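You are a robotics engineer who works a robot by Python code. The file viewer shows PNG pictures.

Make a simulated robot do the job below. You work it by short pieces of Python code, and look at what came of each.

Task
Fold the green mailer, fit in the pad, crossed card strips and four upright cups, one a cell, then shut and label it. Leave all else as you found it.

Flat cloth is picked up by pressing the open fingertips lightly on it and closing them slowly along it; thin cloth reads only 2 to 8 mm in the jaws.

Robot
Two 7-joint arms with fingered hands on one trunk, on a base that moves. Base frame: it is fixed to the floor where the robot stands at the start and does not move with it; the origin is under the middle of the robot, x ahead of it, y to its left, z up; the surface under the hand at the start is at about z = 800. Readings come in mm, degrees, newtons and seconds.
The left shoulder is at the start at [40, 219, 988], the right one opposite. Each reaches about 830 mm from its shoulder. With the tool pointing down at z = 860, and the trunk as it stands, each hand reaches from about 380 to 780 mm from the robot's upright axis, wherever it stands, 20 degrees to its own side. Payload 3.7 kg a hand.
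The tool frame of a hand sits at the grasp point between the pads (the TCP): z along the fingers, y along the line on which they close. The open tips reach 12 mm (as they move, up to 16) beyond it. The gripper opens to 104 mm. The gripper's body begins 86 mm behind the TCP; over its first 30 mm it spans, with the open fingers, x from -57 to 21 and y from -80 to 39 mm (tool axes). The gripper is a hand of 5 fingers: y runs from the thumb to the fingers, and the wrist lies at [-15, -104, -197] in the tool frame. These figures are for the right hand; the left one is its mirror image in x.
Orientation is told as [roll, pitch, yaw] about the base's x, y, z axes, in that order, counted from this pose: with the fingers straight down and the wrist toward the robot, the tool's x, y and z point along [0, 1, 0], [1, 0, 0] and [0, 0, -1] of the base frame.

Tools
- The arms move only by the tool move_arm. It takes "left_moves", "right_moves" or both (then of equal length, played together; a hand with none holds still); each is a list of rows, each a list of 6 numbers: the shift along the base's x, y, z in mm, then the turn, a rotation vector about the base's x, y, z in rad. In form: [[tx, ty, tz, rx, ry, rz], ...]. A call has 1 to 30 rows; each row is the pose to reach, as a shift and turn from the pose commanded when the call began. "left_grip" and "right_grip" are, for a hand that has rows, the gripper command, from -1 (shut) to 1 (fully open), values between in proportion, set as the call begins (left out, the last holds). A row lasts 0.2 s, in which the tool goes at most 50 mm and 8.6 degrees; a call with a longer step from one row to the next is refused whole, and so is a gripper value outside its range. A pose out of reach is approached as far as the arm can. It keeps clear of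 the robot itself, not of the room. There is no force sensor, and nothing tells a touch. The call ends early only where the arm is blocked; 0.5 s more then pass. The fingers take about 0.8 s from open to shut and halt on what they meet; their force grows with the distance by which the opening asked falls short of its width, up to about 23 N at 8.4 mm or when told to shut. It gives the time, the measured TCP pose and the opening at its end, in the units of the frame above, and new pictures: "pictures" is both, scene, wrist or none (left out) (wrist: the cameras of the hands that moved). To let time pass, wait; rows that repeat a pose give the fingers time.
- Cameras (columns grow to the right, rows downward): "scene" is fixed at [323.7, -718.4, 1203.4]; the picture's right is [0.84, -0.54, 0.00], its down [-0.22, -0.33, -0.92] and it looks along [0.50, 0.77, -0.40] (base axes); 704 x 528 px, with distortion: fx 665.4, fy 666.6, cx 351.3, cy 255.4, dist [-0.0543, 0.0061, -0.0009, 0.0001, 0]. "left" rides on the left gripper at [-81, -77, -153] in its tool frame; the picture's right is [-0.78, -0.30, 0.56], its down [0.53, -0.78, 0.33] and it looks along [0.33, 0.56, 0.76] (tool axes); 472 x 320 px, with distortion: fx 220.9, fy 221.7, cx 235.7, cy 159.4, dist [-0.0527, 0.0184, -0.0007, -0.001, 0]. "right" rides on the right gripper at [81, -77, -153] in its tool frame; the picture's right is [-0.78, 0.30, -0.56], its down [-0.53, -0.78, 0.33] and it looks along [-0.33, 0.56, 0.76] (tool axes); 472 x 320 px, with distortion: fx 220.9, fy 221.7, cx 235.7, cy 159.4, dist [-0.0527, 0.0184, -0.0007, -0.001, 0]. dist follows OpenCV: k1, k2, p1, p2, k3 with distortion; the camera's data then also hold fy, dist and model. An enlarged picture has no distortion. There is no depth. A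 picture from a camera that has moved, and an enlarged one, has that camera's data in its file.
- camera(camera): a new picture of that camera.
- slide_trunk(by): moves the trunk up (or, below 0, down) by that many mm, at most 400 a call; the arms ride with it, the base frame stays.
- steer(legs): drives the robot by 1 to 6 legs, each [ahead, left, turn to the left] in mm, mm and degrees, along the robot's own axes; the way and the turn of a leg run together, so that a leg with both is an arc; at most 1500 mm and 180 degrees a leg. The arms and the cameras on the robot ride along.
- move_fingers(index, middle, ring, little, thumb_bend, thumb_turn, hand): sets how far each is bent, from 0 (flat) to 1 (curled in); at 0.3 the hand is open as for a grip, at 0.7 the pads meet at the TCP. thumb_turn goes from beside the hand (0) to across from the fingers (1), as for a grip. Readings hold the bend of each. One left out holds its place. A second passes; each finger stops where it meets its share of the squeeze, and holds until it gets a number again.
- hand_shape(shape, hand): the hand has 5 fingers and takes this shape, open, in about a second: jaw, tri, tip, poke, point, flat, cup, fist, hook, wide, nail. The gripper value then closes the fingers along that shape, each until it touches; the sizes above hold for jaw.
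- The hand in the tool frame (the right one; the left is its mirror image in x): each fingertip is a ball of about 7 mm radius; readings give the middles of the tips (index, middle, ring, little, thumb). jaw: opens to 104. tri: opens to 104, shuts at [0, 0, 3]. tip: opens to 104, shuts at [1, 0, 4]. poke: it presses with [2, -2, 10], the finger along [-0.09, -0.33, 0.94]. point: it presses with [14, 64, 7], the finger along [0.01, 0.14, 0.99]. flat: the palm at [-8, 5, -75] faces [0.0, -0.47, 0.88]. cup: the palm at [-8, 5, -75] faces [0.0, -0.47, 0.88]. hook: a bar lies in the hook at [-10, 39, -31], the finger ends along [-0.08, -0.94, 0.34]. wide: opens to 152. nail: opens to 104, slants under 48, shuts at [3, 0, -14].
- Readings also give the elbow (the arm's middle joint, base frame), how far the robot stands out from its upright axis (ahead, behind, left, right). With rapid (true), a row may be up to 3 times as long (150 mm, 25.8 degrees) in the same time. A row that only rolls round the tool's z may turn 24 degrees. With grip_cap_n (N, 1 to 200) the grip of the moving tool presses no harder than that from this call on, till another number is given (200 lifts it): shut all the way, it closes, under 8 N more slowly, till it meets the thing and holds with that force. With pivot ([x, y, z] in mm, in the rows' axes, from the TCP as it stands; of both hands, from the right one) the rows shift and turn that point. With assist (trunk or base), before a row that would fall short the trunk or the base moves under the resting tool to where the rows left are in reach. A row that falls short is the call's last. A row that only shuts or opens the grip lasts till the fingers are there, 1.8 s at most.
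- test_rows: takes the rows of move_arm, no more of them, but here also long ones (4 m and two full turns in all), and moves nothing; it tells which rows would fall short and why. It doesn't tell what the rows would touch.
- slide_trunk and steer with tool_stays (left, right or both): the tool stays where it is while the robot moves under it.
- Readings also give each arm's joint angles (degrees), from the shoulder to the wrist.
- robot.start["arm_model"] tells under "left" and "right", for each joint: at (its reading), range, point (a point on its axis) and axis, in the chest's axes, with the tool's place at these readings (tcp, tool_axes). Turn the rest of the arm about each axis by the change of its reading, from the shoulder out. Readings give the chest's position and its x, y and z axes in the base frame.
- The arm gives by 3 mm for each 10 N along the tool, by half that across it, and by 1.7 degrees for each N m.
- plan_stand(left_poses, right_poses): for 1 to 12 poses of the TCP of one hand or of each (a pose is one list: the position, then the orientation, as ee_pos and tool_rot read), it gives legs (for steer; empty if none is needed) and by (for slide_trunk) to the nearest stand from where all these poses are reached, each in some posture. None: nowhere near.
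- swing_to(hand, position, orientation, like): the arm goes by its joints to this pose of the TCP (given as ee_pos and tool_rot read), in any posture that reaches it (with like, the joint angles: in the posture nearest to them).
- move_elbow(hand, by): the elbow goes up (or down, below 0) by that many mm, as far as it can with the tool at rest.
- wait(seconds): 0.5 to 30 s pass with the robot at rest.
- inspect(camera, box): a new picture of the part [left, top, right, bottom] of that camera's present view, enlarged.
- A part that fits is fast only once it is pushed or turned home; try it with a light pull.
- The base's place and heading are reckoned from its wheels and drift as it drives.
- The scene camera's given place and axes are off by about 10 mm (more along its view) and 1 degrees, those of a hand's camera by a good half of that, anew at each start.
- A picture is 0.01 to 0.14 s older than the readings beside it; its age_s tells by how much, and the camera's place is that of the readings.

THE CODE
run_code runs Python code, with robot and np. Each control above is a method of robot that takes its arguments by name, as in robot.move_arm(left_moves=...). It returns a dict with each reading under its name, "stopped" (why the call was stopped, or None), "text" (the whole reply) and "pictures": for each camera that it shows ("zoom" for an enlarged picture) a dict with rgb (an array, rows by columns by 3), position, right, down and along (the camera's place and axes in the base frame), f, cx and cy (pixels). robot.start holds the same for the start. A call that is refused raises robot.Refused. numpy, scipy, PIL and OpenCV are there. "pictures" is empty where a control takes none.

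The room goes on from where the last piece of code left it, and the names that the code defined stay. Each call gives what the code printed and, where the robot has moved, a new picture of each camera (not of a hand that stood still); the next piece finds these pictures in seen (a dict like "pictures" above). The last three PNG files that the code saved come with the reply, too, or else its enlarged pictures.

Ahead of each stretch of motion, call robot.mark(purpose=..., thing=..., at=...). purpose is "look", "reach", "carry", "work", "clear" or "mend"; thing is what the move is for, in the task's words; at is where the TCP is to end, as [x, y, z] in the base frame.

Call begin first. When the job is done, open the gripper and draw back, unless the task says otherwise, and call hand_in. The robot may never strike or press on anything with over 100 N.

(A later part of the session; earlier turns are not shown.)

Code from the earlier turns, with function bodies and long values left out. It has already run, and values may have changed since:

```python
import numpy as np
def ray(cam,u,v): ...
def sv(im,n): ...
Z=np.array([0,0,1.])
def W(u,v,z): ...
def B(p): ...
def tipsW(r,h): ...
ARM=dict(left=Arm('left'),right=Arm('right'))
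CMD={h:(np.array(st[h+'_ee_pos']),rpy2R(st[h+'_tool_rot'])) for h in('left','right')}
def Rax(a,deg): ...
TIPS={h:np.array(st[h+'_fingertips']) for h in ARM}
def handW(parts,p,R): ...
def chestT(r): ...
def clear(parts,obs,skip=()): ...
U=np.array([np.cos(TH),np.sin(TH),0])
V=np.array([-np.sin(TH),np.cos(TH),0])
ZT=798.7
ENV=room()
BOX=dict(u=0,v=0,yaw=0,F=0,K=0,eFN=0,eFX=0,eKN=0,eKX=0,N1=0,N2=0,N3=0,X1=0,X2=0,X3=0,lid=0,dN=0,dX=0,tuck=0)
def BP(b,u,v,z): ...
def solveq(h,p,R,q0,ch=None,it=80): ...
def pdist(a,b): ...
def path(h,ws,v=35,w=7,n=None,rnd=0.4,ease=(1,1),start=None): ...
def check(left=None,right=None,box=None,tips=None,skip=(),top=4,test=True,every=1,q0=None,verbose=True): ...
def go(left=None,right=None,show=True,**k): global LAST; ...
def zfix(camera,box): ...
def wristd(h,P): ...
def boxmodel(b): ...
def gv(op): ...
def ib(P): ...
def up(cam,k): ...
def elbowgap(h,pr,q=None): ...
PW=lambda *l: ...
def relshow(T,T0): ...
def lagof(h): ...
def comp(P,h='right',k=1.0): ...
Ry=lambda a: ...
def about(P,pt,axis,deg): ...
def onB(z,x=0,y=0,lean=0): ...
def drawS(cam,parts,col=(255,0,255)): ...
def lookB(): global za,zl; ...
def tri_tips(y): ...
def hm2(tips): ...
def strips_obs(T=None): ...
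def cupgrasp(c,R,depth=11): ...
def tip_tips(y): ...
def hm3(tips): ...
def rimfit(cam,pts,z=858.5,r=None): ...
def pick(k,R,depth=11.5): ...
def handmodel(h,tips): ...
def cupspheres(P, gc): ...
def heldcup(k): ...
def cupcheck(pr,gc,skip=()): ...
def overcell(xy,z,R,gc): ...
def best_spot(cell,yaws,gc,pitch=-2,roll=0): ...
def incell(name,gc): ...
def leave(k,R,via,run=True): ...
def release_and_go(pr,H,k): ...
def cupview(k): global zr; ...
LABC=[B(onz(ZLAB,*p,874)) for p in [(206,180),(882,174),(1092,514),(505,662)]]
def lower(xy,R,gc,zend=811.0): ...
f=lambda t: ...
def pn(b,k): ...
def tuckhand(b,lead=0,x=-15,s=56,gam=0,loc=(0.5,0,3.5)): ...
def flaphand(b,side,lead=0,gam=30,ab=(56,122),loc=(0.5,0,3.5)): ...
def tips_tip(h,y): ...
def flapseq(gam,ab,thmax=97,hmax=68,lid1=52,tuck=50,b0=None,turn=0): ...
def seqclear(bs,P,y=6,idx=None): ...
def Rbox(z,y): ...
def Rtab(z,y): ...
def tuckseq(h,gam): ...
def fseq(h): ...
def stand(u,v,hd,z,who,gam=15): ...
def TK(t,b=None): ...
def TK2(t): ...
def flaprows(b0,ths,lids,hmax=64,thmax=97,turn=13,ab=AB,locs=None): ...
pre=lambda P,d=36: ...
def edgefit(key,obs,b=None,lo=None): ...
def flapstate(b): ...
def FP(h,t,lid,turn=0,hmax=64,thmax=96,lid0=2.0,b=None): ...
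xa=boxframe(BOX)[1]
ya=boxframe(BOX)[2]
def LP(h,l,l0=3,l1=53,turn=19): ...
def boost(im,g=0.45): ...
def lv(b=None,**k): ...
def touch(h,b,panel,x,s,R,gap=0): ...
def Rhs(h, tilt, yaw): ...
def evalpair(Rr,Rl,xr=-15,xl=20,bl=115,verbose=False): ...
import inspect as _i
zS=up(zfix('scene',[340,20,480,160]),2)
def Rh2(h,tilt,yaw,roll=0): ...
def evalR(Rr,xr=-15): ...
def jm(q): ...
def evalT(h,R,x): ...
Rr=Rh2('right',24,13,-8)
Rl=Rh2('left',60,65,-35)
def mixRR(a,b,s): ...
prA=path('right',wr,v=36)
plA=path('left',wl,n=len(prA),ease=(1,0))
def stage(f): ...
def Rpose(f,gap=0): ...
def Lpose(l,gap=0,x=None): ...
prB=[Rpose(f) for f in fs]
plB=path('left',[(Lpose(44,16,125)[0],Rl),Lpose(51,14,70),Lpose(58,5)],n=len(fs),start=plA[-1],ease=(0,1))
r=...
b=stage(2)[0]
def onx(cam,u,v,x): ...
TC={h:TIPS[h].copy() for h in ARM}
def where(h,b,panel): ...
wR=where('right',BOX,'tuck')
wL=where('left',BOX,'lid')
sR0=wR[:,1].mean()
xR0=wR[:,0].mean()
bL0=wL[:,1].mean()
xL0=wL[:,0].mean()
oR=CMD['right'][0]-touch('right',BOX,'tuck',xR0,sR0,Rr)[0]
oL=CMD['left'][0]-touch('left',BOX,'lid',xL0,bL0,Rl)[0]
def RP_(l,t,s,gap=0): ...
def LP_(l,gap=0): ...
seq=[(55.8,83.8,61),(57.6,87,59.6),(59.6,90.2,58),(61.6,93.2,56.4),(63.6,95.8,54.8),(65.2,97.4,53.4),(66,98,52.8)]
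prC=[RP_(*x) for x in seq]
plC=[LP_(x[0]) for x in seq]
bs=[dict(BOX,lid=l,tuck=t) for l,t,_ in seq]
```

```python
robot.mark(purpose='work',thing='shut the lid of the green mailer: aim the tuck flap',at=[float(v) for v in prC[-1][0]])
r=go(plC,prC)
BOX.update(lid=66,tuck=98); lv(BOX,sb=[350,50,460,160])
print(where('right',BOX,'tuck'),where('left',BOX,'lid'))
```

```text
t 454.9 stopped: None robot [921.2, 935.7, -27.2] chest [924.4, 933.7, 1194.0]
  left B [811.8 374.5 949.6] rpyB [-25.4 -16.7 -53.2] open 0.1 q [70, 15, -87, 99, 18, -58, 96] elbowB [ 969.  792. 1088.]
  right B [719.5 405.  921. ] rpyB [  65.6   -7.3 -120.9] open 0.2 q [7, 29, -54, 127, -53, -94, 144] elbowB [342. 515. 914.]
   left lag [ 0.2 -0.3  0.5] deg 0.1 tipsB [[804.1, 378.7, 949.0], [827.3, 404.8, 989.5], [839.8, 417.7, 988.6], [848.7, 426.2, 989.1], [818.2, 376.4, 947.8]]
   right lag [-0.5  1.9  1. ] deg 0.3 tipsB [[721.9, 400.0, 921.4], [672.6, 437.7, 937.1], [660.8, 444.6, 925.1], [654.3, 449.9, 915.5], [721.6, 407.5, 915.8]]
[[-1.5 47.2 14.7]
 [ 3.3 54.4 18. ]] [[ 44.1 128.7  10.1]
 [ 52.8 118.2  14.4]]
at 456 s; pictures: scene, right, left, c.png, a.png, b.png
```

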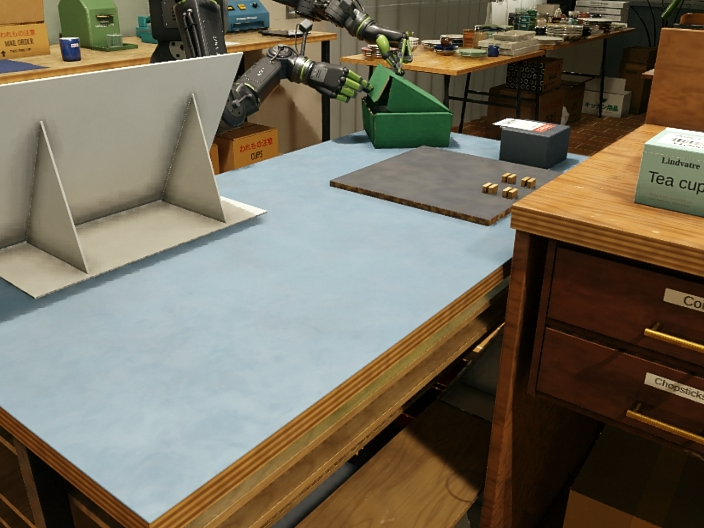

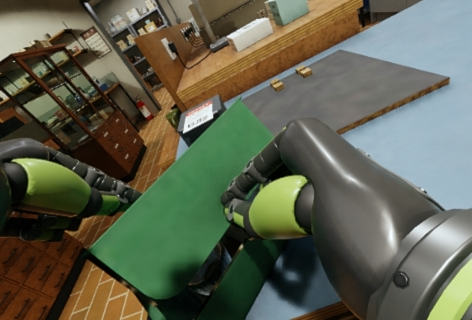

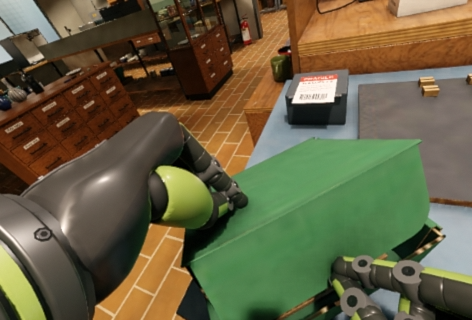

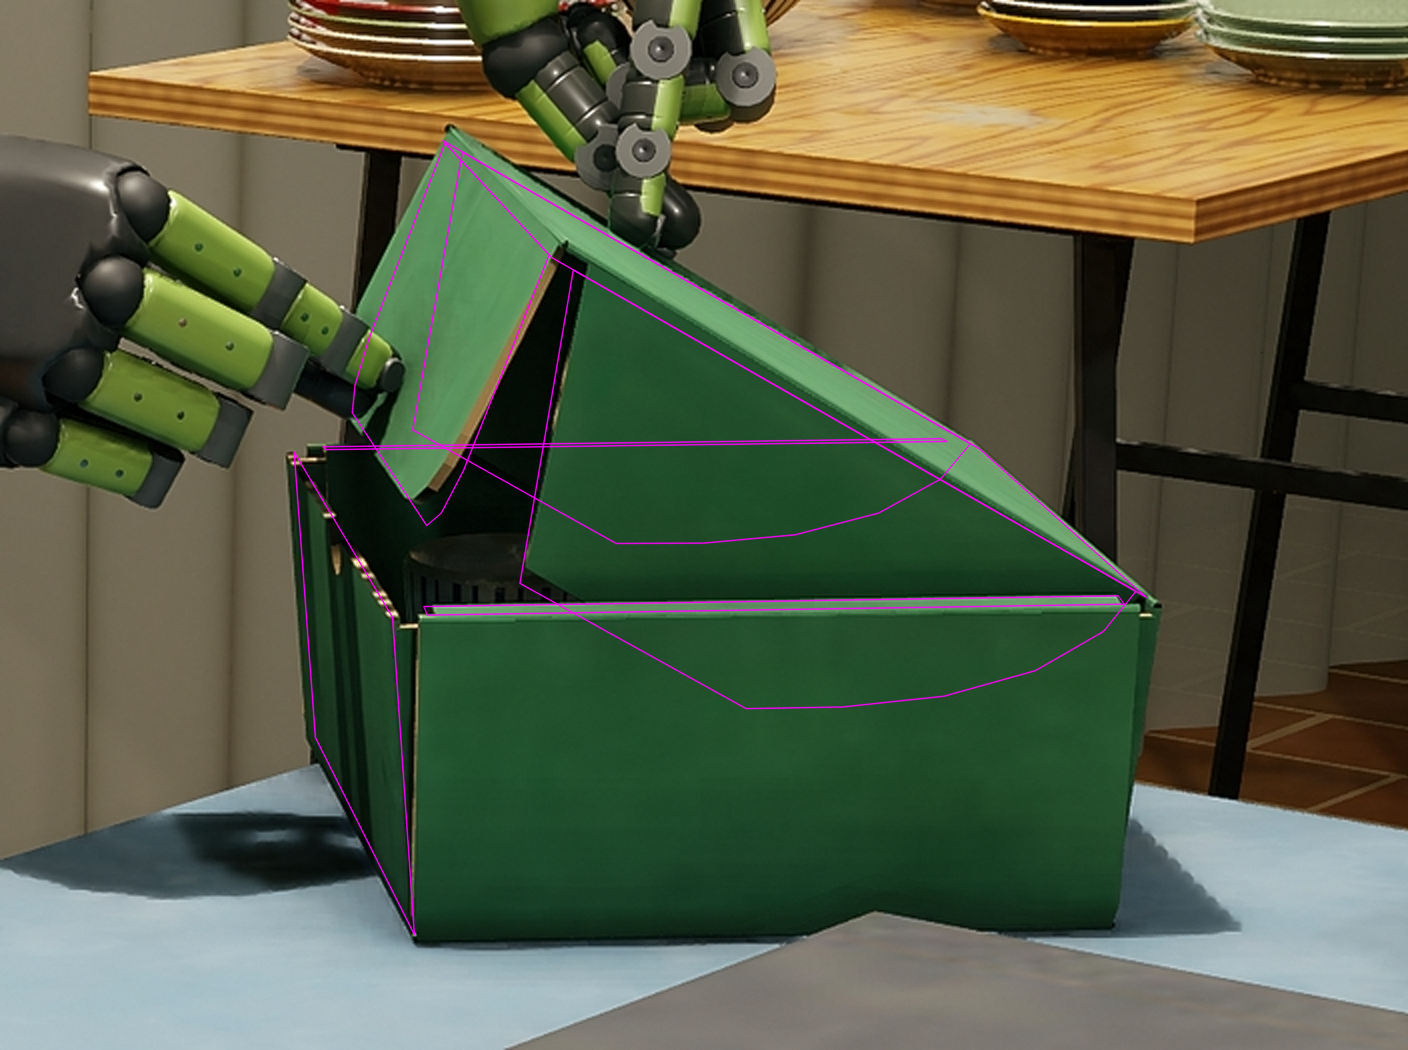

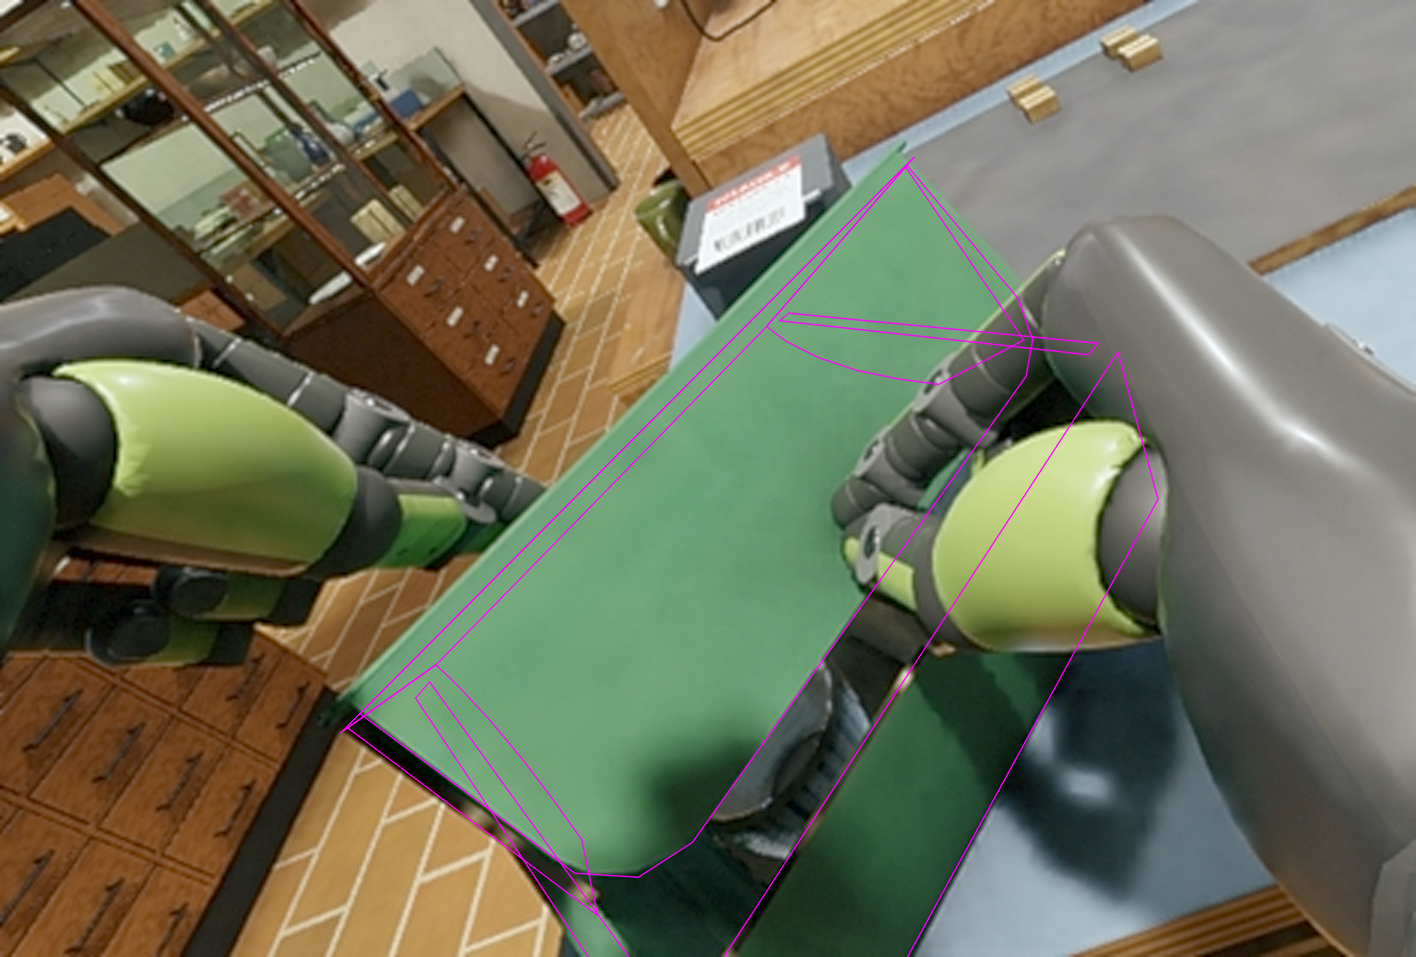

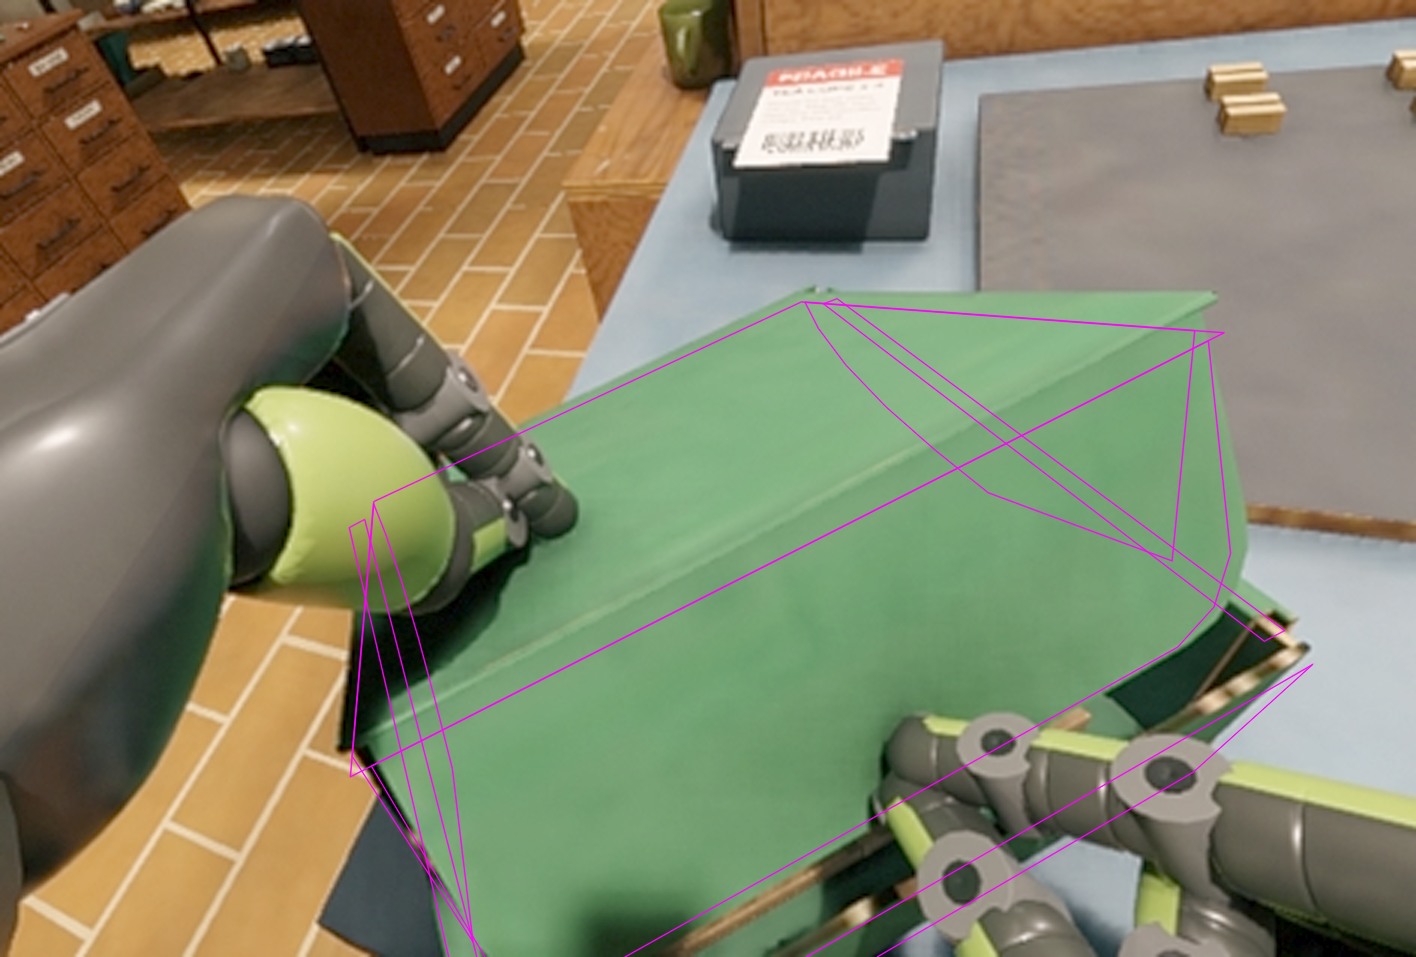

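```python
for nm,uv,x in (('hinge',(1156,601),-96),('cornerN',(566,242),-96),('cornerX',(448,126),96),('tuckN54',(443,462),-92),('tucktip outer',(407,497),-75),('tucktip inner',(418,500),-75),('F top outer',(387,613),-105),('F top inner',(398,611),-105)):
    print(nm,onx(zS,*uv,x))
z2=up(zfix('scene',[360,85,400,125]),1); sv(boost(z2['rgb'],0.7),'a.png')
print(z2['rgb'].shape)
```

```text
hinge [-96.5 -95.6  78.3]
cornerN [-95.7  52.2 165.1]
cornerX [ 96.3  54.2 165.3]
tuckN54 [-91.6  79.8 113.2]
tucktip outer [-74.5  86.  101.7]
tucktip inner [-74.6  83.3 100.9]
F top outer [-104.5   94.3   80. ]
F top inner [-104.5   91.7   80.5]
(525, 704, 3)
at 458 s; pictures: a.png
```

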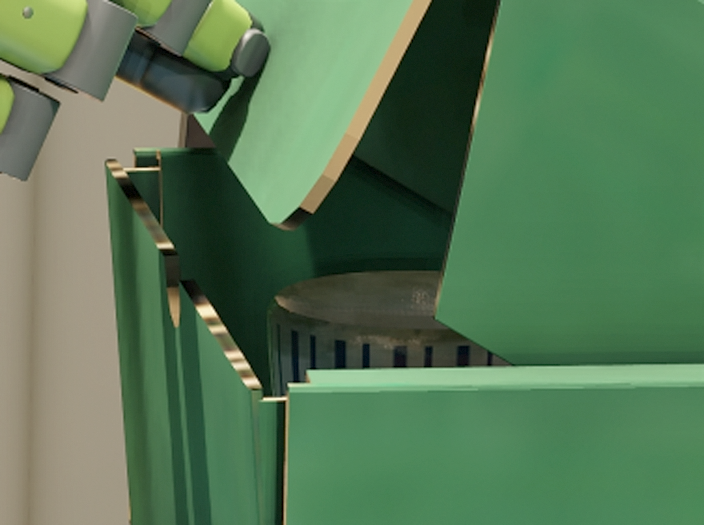

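```python
BOX.update(lid=64.8,tuck=94)
p0=CMD['right'][0]
ls_=[67,68.8,70.8,72.8,74.6,75.7]
dz=[-2,-6,-10.2,-14.4,-18,-20]; dy=[-1.2,-2.0,-2.2,-2.3,-2.4,-2.5]
prD=[(p0+a*ya+b*Z,Rr) for a,b in zip(dy,dz)]; plD=[LP_(l) for l in ls_]
_=check(plD,prD,[dict(BOX,lid=l-1.2,tuck=97) for l in ls_],top=8,test=False)
robot.mark(purpose='work',thing='shut the lid of the green mailer: tuck flap in behind the front wall',at=[float(v) for v in prD[-1][0]])
r=go(plD,prD)
BOX.update(lid=74.5,tuck=97); lv(BOX,sb=[350,50,460,160])
```

```text
6 rows; closest: [(-1.7, 'r:index_tip', 'tuck', 5), (-1.5, 'l:index_tip', 'lid', 0), (0.4, 'l:thumb', 'lid', 0), (1.9, 'l:thumb_tip', 'lid', 5), (2.0, 'r:thumb_tip', 'tuck', 5), (2.6, 'r:index', 'tuck', 5), (3.7, 'l:index', 'lid', 0), (7.7, 'r:thumb', 'tuck', 5)]
  arm: [(41.2, 'l:cam', 'r:cam', 5), (54.8, 'l:fore', 'r:cam', 5)]
   left q [67, 15, -88, 100, 15, -59, 97] elbow [ 965.  799. 1075.]
   right q [7, 29, -55, 123, -53, -92, 147] elbow [339. 516. 912.]
t 459.6 stopped: None robot [921.2, 935.7, -27.2] chest [924.3, 933.9, 1194.0]
  left B [802.8 381.8 934. ] rpyB [-25.3 -16.8 -53.1] open 0.1 q [67, 15, -88, 100, 15, -59, 97] elbowB [ 964.  797. 1073.]
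  right B [719.9 402.6 900.2] rpyB [  65.6   -7.2 -120.9] open 0.2 q [6, 29, -54, 124, -54, -92, 147] elbowB [341. 521. 914.]
   left lag [-1.1 -1.1  2.3] deg 0.2 tipsB [[795.7, 383.9, 933.6], [817.7, 412.3, 973.6], [830.6, 425.1, 973.1], [839.5, 433.6, 973.6], [809.2, 383.7, 932.2]]
   right lag [-1.8  1.3  0.2] deg 0.3 tipsB [[723.4, 398.6, 900.2], [673.0, 435.3, 916.3], [661.2, 442.2, 904.3], [654.8, 446.8, 894.5], [721.1, 404.2, 894.3]]
at 461 s; pictures: scene, right, left, c.png, a.png, b.png
```

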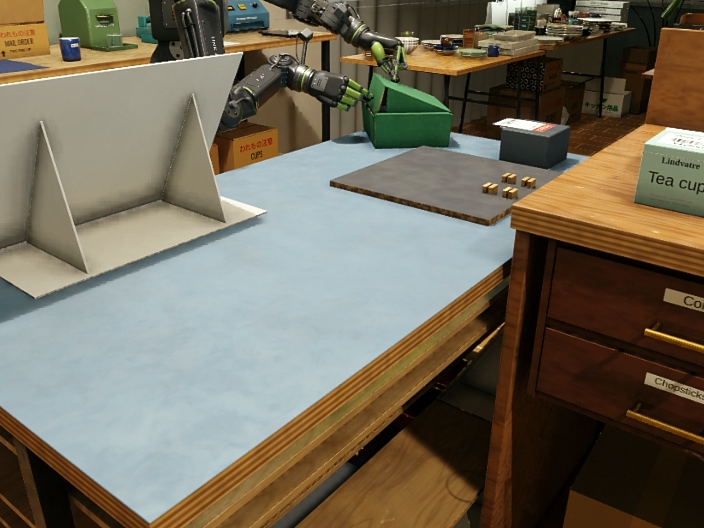

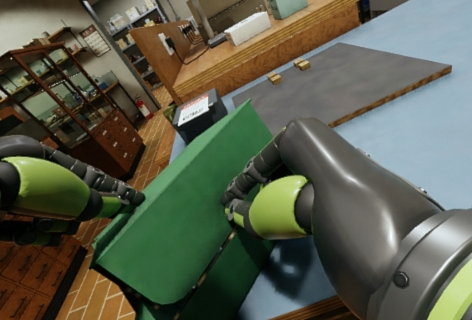

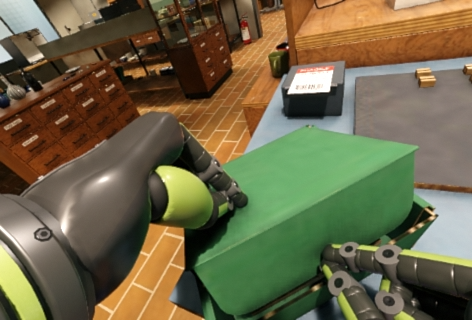

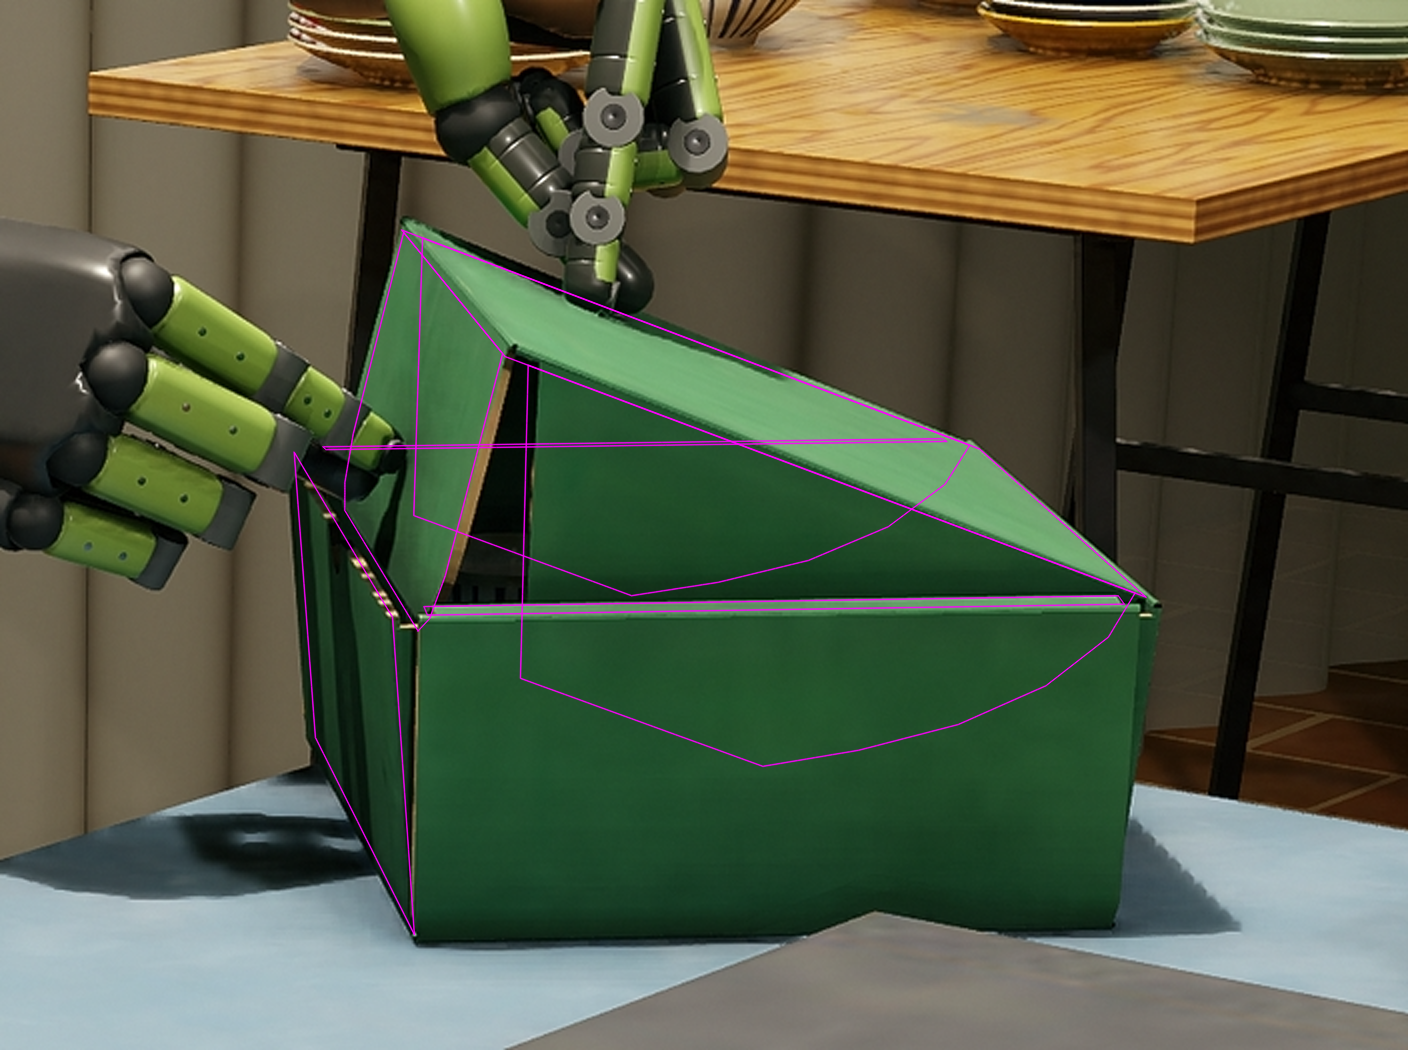

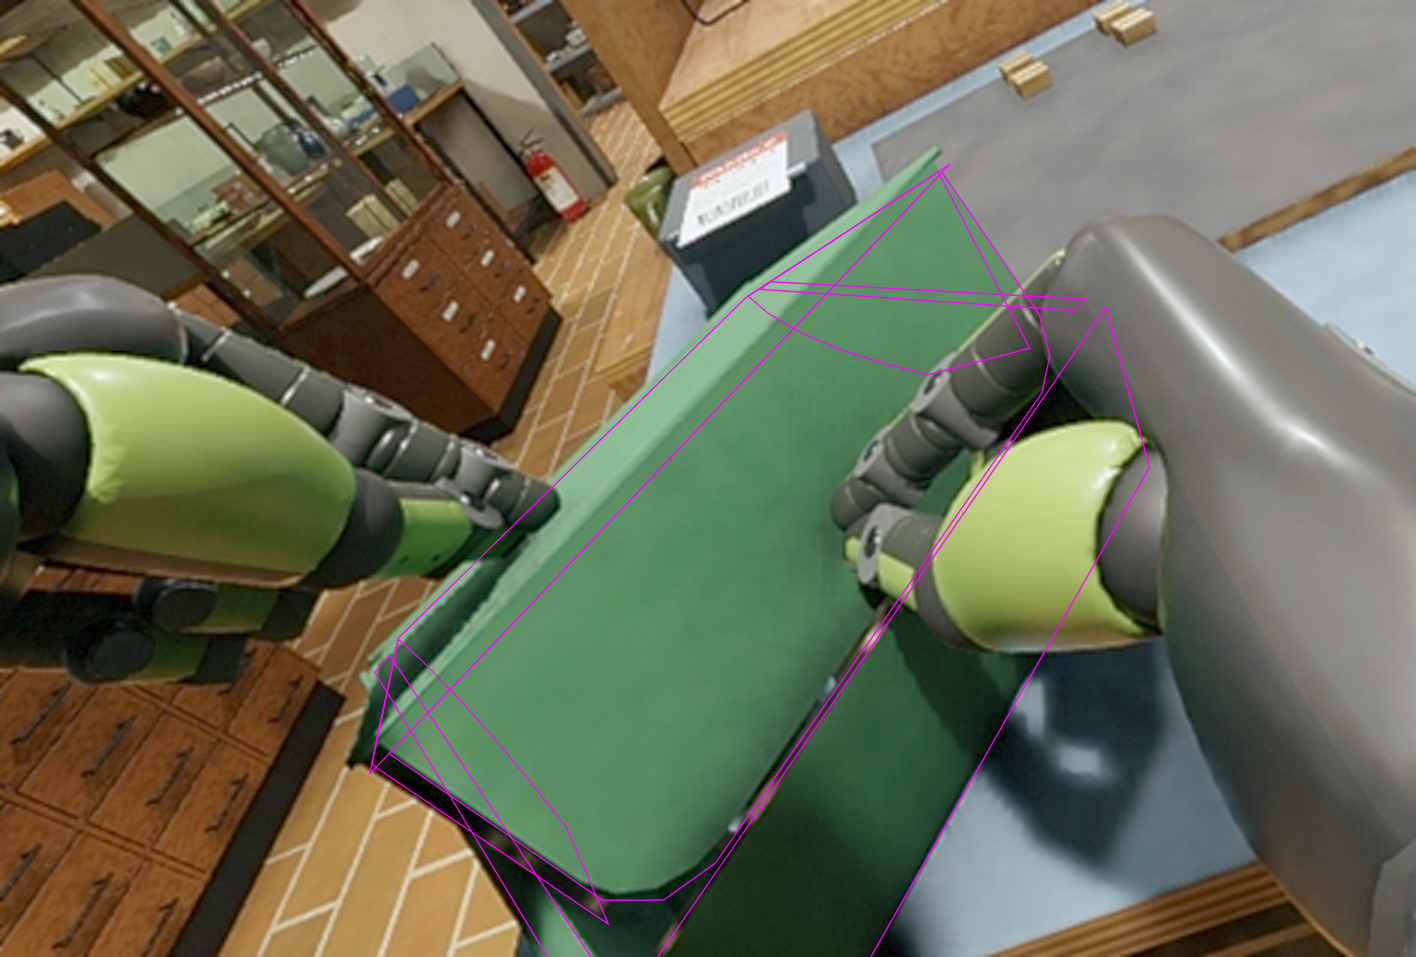

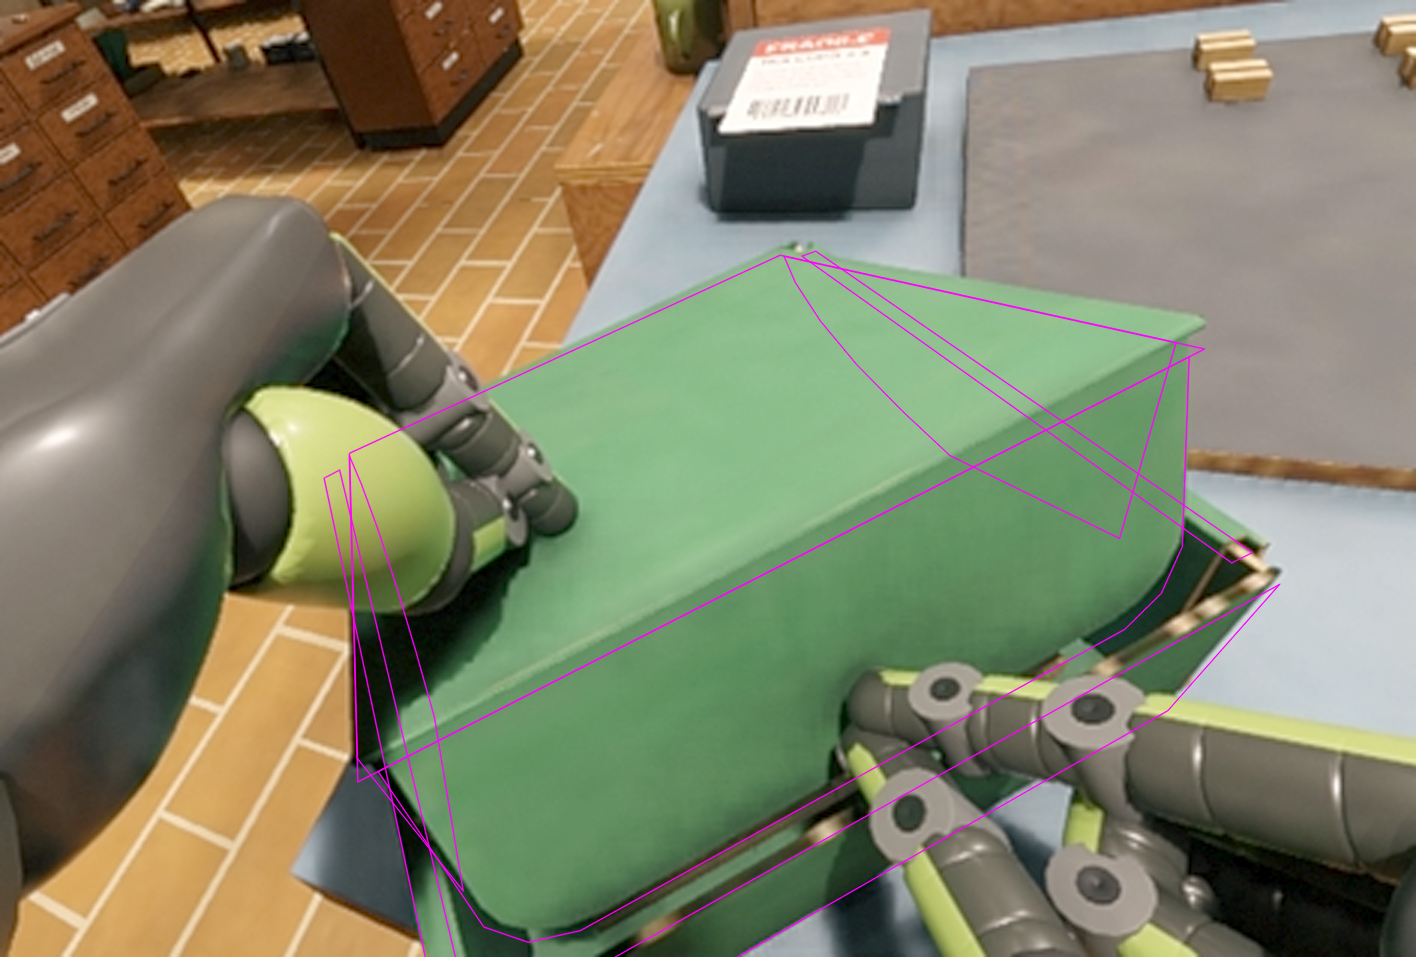

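```python
BOX.update(lid=73.8,tuck=97)
zl=up(zfix('left',[275,55,355,125]),2); sv(zl['rgb'],'a.png')
zs=up(zfix('scene',[485,105,585,175]),2); sv(zs['rgb'],'b.png')
zr=up(zfix('right',[160,75,240,140]),2); sv(zr['rgb'],'c.png')
print(LABC); print({k:(B(v[0]).round(1),np.round(v[3],1).tolist(),v[4]) for k,v in ENV.items() if k in('lbox','label','tray')})
```

```text
[array([825.10715822,  87.08312898, 874.        ]), array([825.1126488 , -27.54487337, 874.        ]), array([748.51361892, -26.23164955, 874.        ]), array([748.59548791,  87.5021218 , 874.        ])]
{'lbox': (array([  0.,   0., 836.]), [[725, -60], [838, -60], [838, 64], [725, 64]], 38), 'label': (array([  0.,   0., 874.]), [[746, -25], [827, -25], [827, 90], [746, 90]], 1), 'tray': (array([  0. ,   0. , 804.3]), [[360, -105], [702, -105], [702, 231], [360, 231]], 5.5)}
at 464 s; pictures: a.png, b.png, c.png
```

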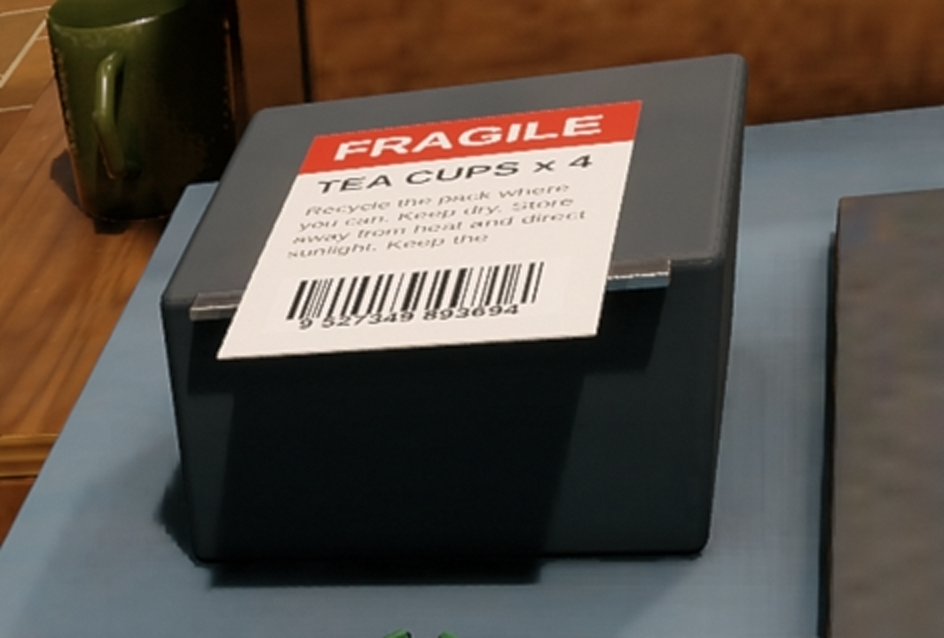

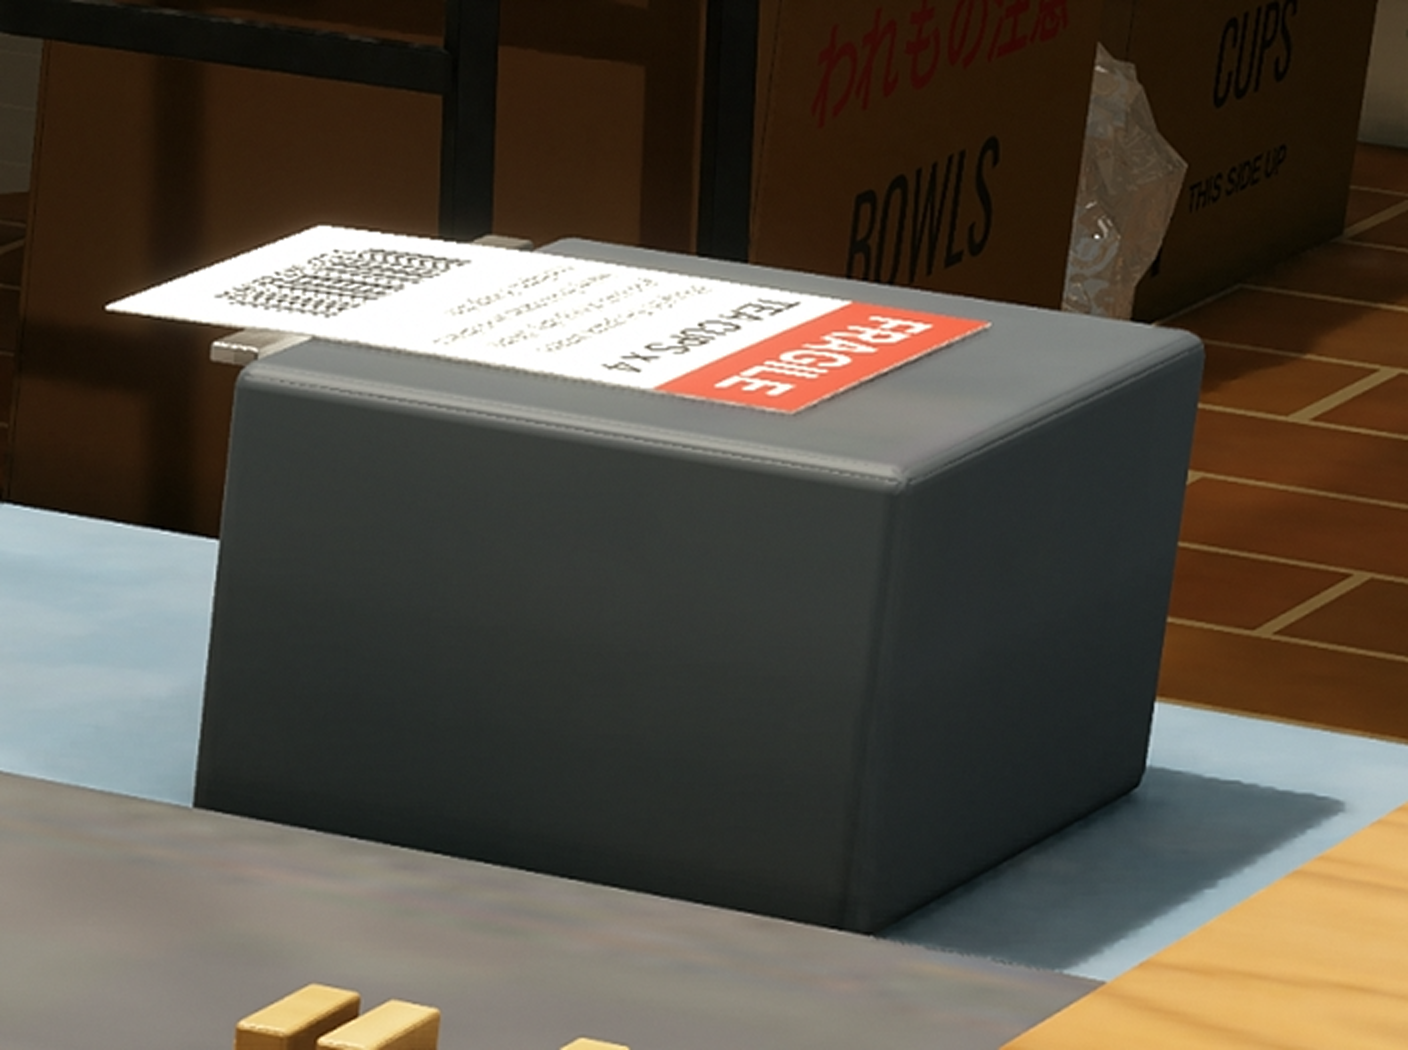

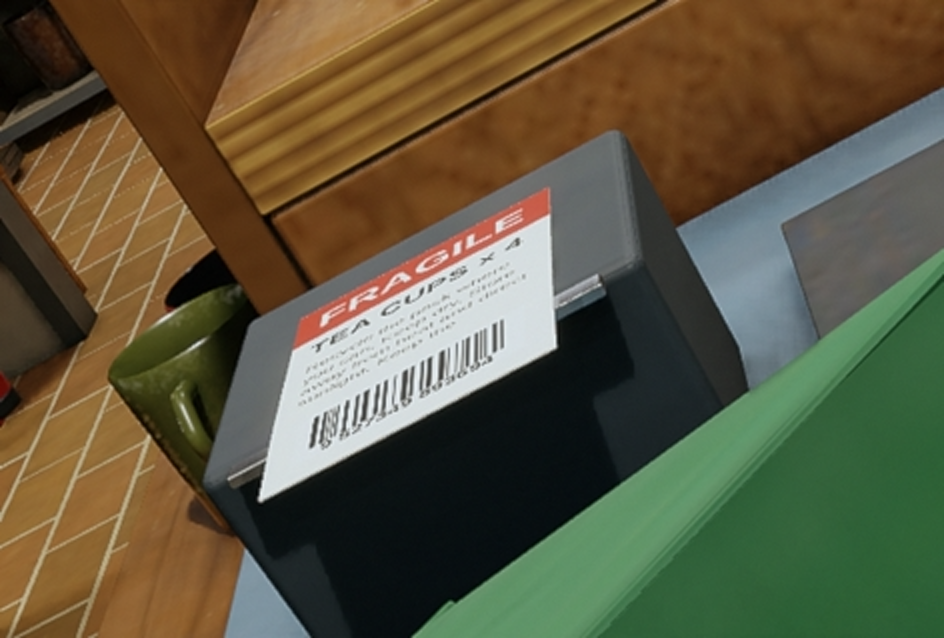

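```python
def Rup(psi,al=0):
    p,a=np.radians([psi,al]); return Rtab((np.cos(p)*np.cos(a),np.sin(p)*np.cos(a),-np.sin(a)),(0,0,-1))
SHUT=dict(BOX,lid=95,tuck=84)
ZL=ZT+81
def placeP(G,Tl,beta,cx=0,cy=-8,dz=0):
    "G tool pose at pick, Tl label pose (centre,R) at pick -> tool pose with label's far edge on the lid, tilted by beta"
    Rb=np.c_[xa,ya,Z]; Rt=Rax(xa,beta)@Rb; edge=BP(BOX,cx,cy-57,81+dz); c=edge+57*Rt[:,1]
    D=Rt@Tl[1].T; return (c+D@(G[0]-Tl[0]),D@G[1])
TL=(W(786.8,30.2,874),np.c_[U,V,Z])
T10=tips_tip('right',7)
for psi in (-70,-60,-47,-35,-20):
    G=(W(759,77,874),Rup(psi))
    ws=[(BP(BOX,-15,110,106),Rr),(BP(BOX,-100,125,130),mixRR(Rr,G[1],0.3)),(BP(BOX,-190,30,125),mixRR(Rr,G[1],0.7)),pre(G,45),G]
    pr=path('right',ws,v=40); q=np.array(LAST['right_joint angles']); ch=chestT(LAST); em=0; j6=[]
    for P in pr: q,e,_=solveq('right',*P,q,ch); em=max(em,e); j6.append(int(q[5]))
    qg=q.copy(); cg=clear(handW(handmodel('right',tips_tip('right',20)),*G),{**ENV,**boxmodel(SHUT)},skip=('label',))[:2]
    PP=placeP(G,TL,22)
    pr2=path('right',[(G[0]+50*Z,G[1]),(PP[0]+25*Z,PP[1]),PP],start=G); j62=[]
    for P in pr2: q,e,_=solveq('right',*P,q,ch); em=max(em,e); j62.append(int(q[5]))
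    cp=clear(handW(handmodel('right',tips_tip('right',16)),*PP),boxmodel(SHUT))[:2]
    print(psi,'err',round(em),'pick',qg.round().astype(int).tolist(),round(wristd('right',G)),cg,'\n    place',q.round().astype(int).tolist(),round(wristd('right',PP)),ib(PP[0]),cp,'\n   ',j6,j62)
```

```text
-70 err 0 pick [44, -18, 46, 68, -33, -39, 170] 529 [(2.5, 'index_tip', 'lbox'), (4.5, 'palm', 'N1')] 
    place [18, -21, 20, 122, -2, -110, 145] 331 [-27.3  31.4 119.9] [(10.0, 'middle', 'lid'), (10.2, 'index', 'lid')] 
    [-92, -92, -92, -91, -88, -81, -76, -73, -70, -68, -67, -65, -63, -60, -56, -51, -45, -41, -39] [-41, -49, -60, -70, -78, -87, -95, -102, -109, -111, -109]
-60 err 0 pick [34, -5, 25, 71, -10, -48, 170] 520 [(2.7, 'index_tip', 'lbox'), (6.2, 'index', 'lbox')] 
    place [16, -3, 14, 119, 24, -111, 157] 346 [-27.3  31.4 119.9] [(8.9, 'index', 'lid'), (9.8, 'middle', 'lid')] 
    [-92, -92, -91, -90, -88, -82, -77, -74, -71, -69, -68, -67, -66, -64, -61, -57, -53, -49, -48] [-51, -58, -68, -76, -84, -92, -100, -107, -112, -112, -110]
-47 err 0 pick [30, 13, 7, 71, 17, -50, 169] 521 [(3.1, 'index_tip', 'lbox'), (5.8, 'index', 'lbox')] 
    place [15, 18, 6, 112, 52, -101, 162] 376 [-27.3  31.4 119.9] [(6.8, 'index', 'lid'), (9.0, 'middle', 'lid')] 
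    [-92, -91, -90, -89, -86, -80, -75, -72, -69, -67, -66, -65, -63, -61, -58, -54, -51, -49] [-52, -59, -67, -74, -80, -86, -92, -97, -101, -102, -101]
-35 err 0 pick [31, 27, -7, 66, 43, -46, 160] 532 [(3.6, 'index_tip', 'lbox'), (5.4, 'index', 'lbox')] 
    place [18, 37, -8, 103, 76, -86, 158] 411 [-27.3  31.4 119.9] [(4.5, 'index', 'lid'), (7.9, 'middle', 'lid')] 
    [-92, -91, -90, -88, -85, -79, -74, -70, -67, -64, -62, -59, -57, -54, -51, -48, -46, -45] [-48, -54, -60, -65, -70, -74, -79, -82, -86, -87, -86]
-20 err 0 pick [38, 35, -20, 55, 75, -46, 134] 561 [(4.3, 'index_tip', 'lbox'), (4.9, 'index', 'lbox')] 
    place [28, 46, -23, 90, 96, -82, 140] 461 [-27.3  31.4 119.9] [(1.3, 'index', 'lid'), (2.0, 'palm', 'N2')] 
    [-92, -91, -89, -87, -83, -77, -71, -66, -61, -56, -52, -48, -45, -44, -44, -45, -46, -45] [-47, -51, -57, -61, -66, -70, -74, -78, -81, -83, -82]
at 464 s; pictures: none, as the robot has not moved
```

```python
PSI=-38; GL=(W(759.5,77,871.5),Rup(PSI))
HOV=(pre(GL,48)[0]+4*Z,GL[1])
ws=[(BP(BOX,-8,106,106),Rr),(BP(BOX,-70,128,124),mixRR(Rr,GL[1],0.18)),(BP(BOX,-165,70,132),mixRR(Rr,GL[1],0.55)),(BP(BOX,-205,-40,100),mixRR(Rr,GL[1],0.92)),HOV]
prE=path('right',ws,v=36,w=7.5)
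prE=[(CMD['right'][0]+3.5*ya+0.5*Z,Rr)]+prE
ls_=[77.5,80.5,83.5,86.5,89.5,92.2,94.5,96.3,97.3]; plE=[LP_(l) for l in ls_]
bs=[dict(BOX,lid=min(l-1.9,95.4),tuck=86) for l in ls_]+[SHUT]*(len(prE)-len(ls_))
plE=plE+[plE[-1]]*(len(prE)-len(plE))
print([ib(p[0]).round().tolist() for p in prE]); print(ib(plE[-1][0]))
_=check(plE,prE,bs,tips=dict(right=tips_tip('right',20),left=TC['left']),top=14,skip=[(k,'lid') for k in('index_tip','thumb_tip','thumb','index')])
print(elbowgap('right',prE))
```

```text
[[-1.0, 91.0, 102.0], [-8.0, 102.0, 106.0], [-34.0, 115.0, 114.0], [-58.0, 122.0, 120.0], [-79.0, 118.0, 124.0], [-98.0, 110.0, 126.0], [-117.0, 100.0, 128.0], [-135.0, 88.0, 129.0], [-151.0, 75.0, 129.0], [-164.0, 59.0, 127.0], [-175.0, 40.0, 123.0], [-183.0, 20.0, 117.0], [-191.0, -2.0, 111.0], [-198.0, -26.0, 104.0], [-203.0, -58.0, 96.0], [-203.0, -91.0, 87.0], [-202.0, -116.0, 80.0], [-202.0, -128.0, 77.0]]
[46.8 31.2 88.4]
18 rows; closest: [(-7.9, 'r:index_tip', 'tuck', 0), (-4.1, 'r:index', 'tuck', 0), (0.3, 'r:thumb_tip', 'tuck', 0), (6.3, 'r:thumb', 'tuck', 0), (11.7, 'r:thumb_tip', 'F', 0), (14.1, 'r:thumb', 'F', 0), (16.2, 'l:thumb', 'tuck', 0), (16.7, 'r:middle', 'tuck', 0), (19.1, 'r:index_tip', 'F', 0), (19.8, 'l:little', 'X2', 8), (20.0, 'l:ring', 'lid', 9), (20.1, 'r:index', 'tray', 17), (20.4, 'r:ring', 'F', 0), (20.7, 'r:index', 'F', 0)]
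  arm: [(39.5, 'l:cam', 'r:cam', 0), (55.0, 'l:fore', 'r:cam', 0), (88.7, 'l:thumb', 'r:thumb_tip', 2)]
   left q [62, 15, -90, 99, 8, -57, 100] elbow [ 955.  808. 1047.]
   right q [20, 26, 0, 81, 36, -51, 166] elbow [392. 464. 934.]
   ['every row is in reach']
[(145, 911), (138, 914), (121, 926), (109, 940), (102, 954), (103, 961), (112, 957), (118, 954), (120, 950), (120, 944), (118, 938), (118, 932), (120, 927), (124, 924), (134, 924), (149, 927), (164, 931), (172, 934)]
at 467 s; pictures: scene
```

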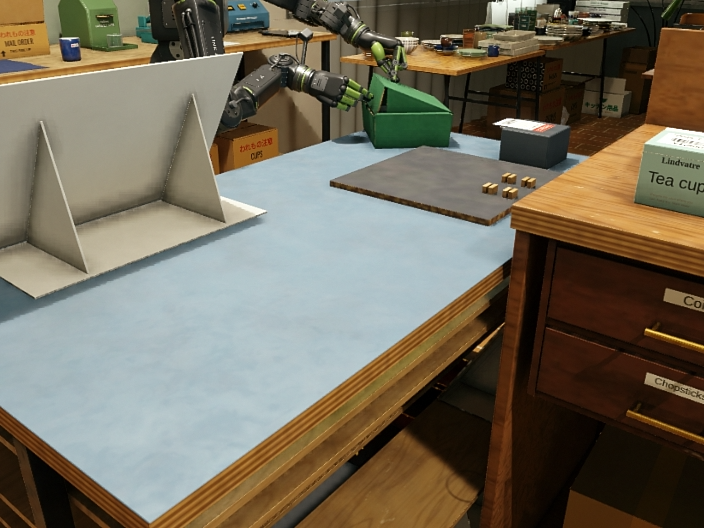

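```python
ws=[(BP(BOX,-8,106,106),Rr),(BP(BOX,-70,126,122),mixRR(Rr,GL[1],0.16)),(BP(BOX,-145,82,128),mixRR(Rr,GL[1],0.42))]
prE=[(CMD['right'][0]+3.5*ya+0.5*Z,Rr)]+path('right',ws,n=8,start=(CMD['right'][0]+3.5*ya+0.5*Z,Rr))
plE=[LP_(l) for l in ls_]
print([round(pdist(a,b)[1],1) for a,b in zip([CMD['right']]+prE,prE)],[round(pdist(a,b)[0]) for a,b in zip([CMD['right']]+prE,prE)])
robot.mark(purpose='work',thing='shut the lid of the green mailer: press it home',at=[float(v) for v in plE[-1][0]])
r=go(plE,prE,right_grip=gv(26))
BOX.update(lid=95.4,tuck=84); lv(BOX,sb=[350,60,460,160])
```

```text
[np.float64(0.0), np.float64(0.8), np.float64(6.8), np.float64(6.8), np.float64(6.8), np.float64(6.8), np.float64(6.8), np.float64(5.1), np.float64(2.4)] [4, 17, 30, 26, 23, 22, 23, 17, 8]
t 469.2 stopped: None robot [921.2, 935.7, -27.2] chest [923.2, 934.0, 1193.5]
  left B [794.1 392.8 889.9] rpyB [-25.3 -16.7 -53.3] open 0.1 q [62, 15, -90, 99, 8, -57, 100] elbowB [ 954.  810. 1049.]
  right B [616.  298.5 927.4] rpyB [  74.3   33.4 -128.9] open 28.4 q [-17, 35, -6, 136, -11, -69, 162] elbowB [238. 558. 943.]
   left lag [-0.7  0.   3.1] deg 0.1 tipsB [[789.1, 393.7, 889.7], [808.8, 421.4, 927.0], [819.7, 434.6, 925.8], [830.1, 443.8, 927.1], [799.4, 394.1, 887.3]]
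   right lag [-3.8 -0.6  1. ] deg 0.3 tipsB [[608.9, 283.5, 915.6], [579.8, 328.2, 934.1], [577.0, 344.2, 923.3], [571.9, 354.8, 916.9], [629.7, 310.8, 938.9]]
at 470 s; pictures: scene, right, left, c.png, a.png, b.png
```

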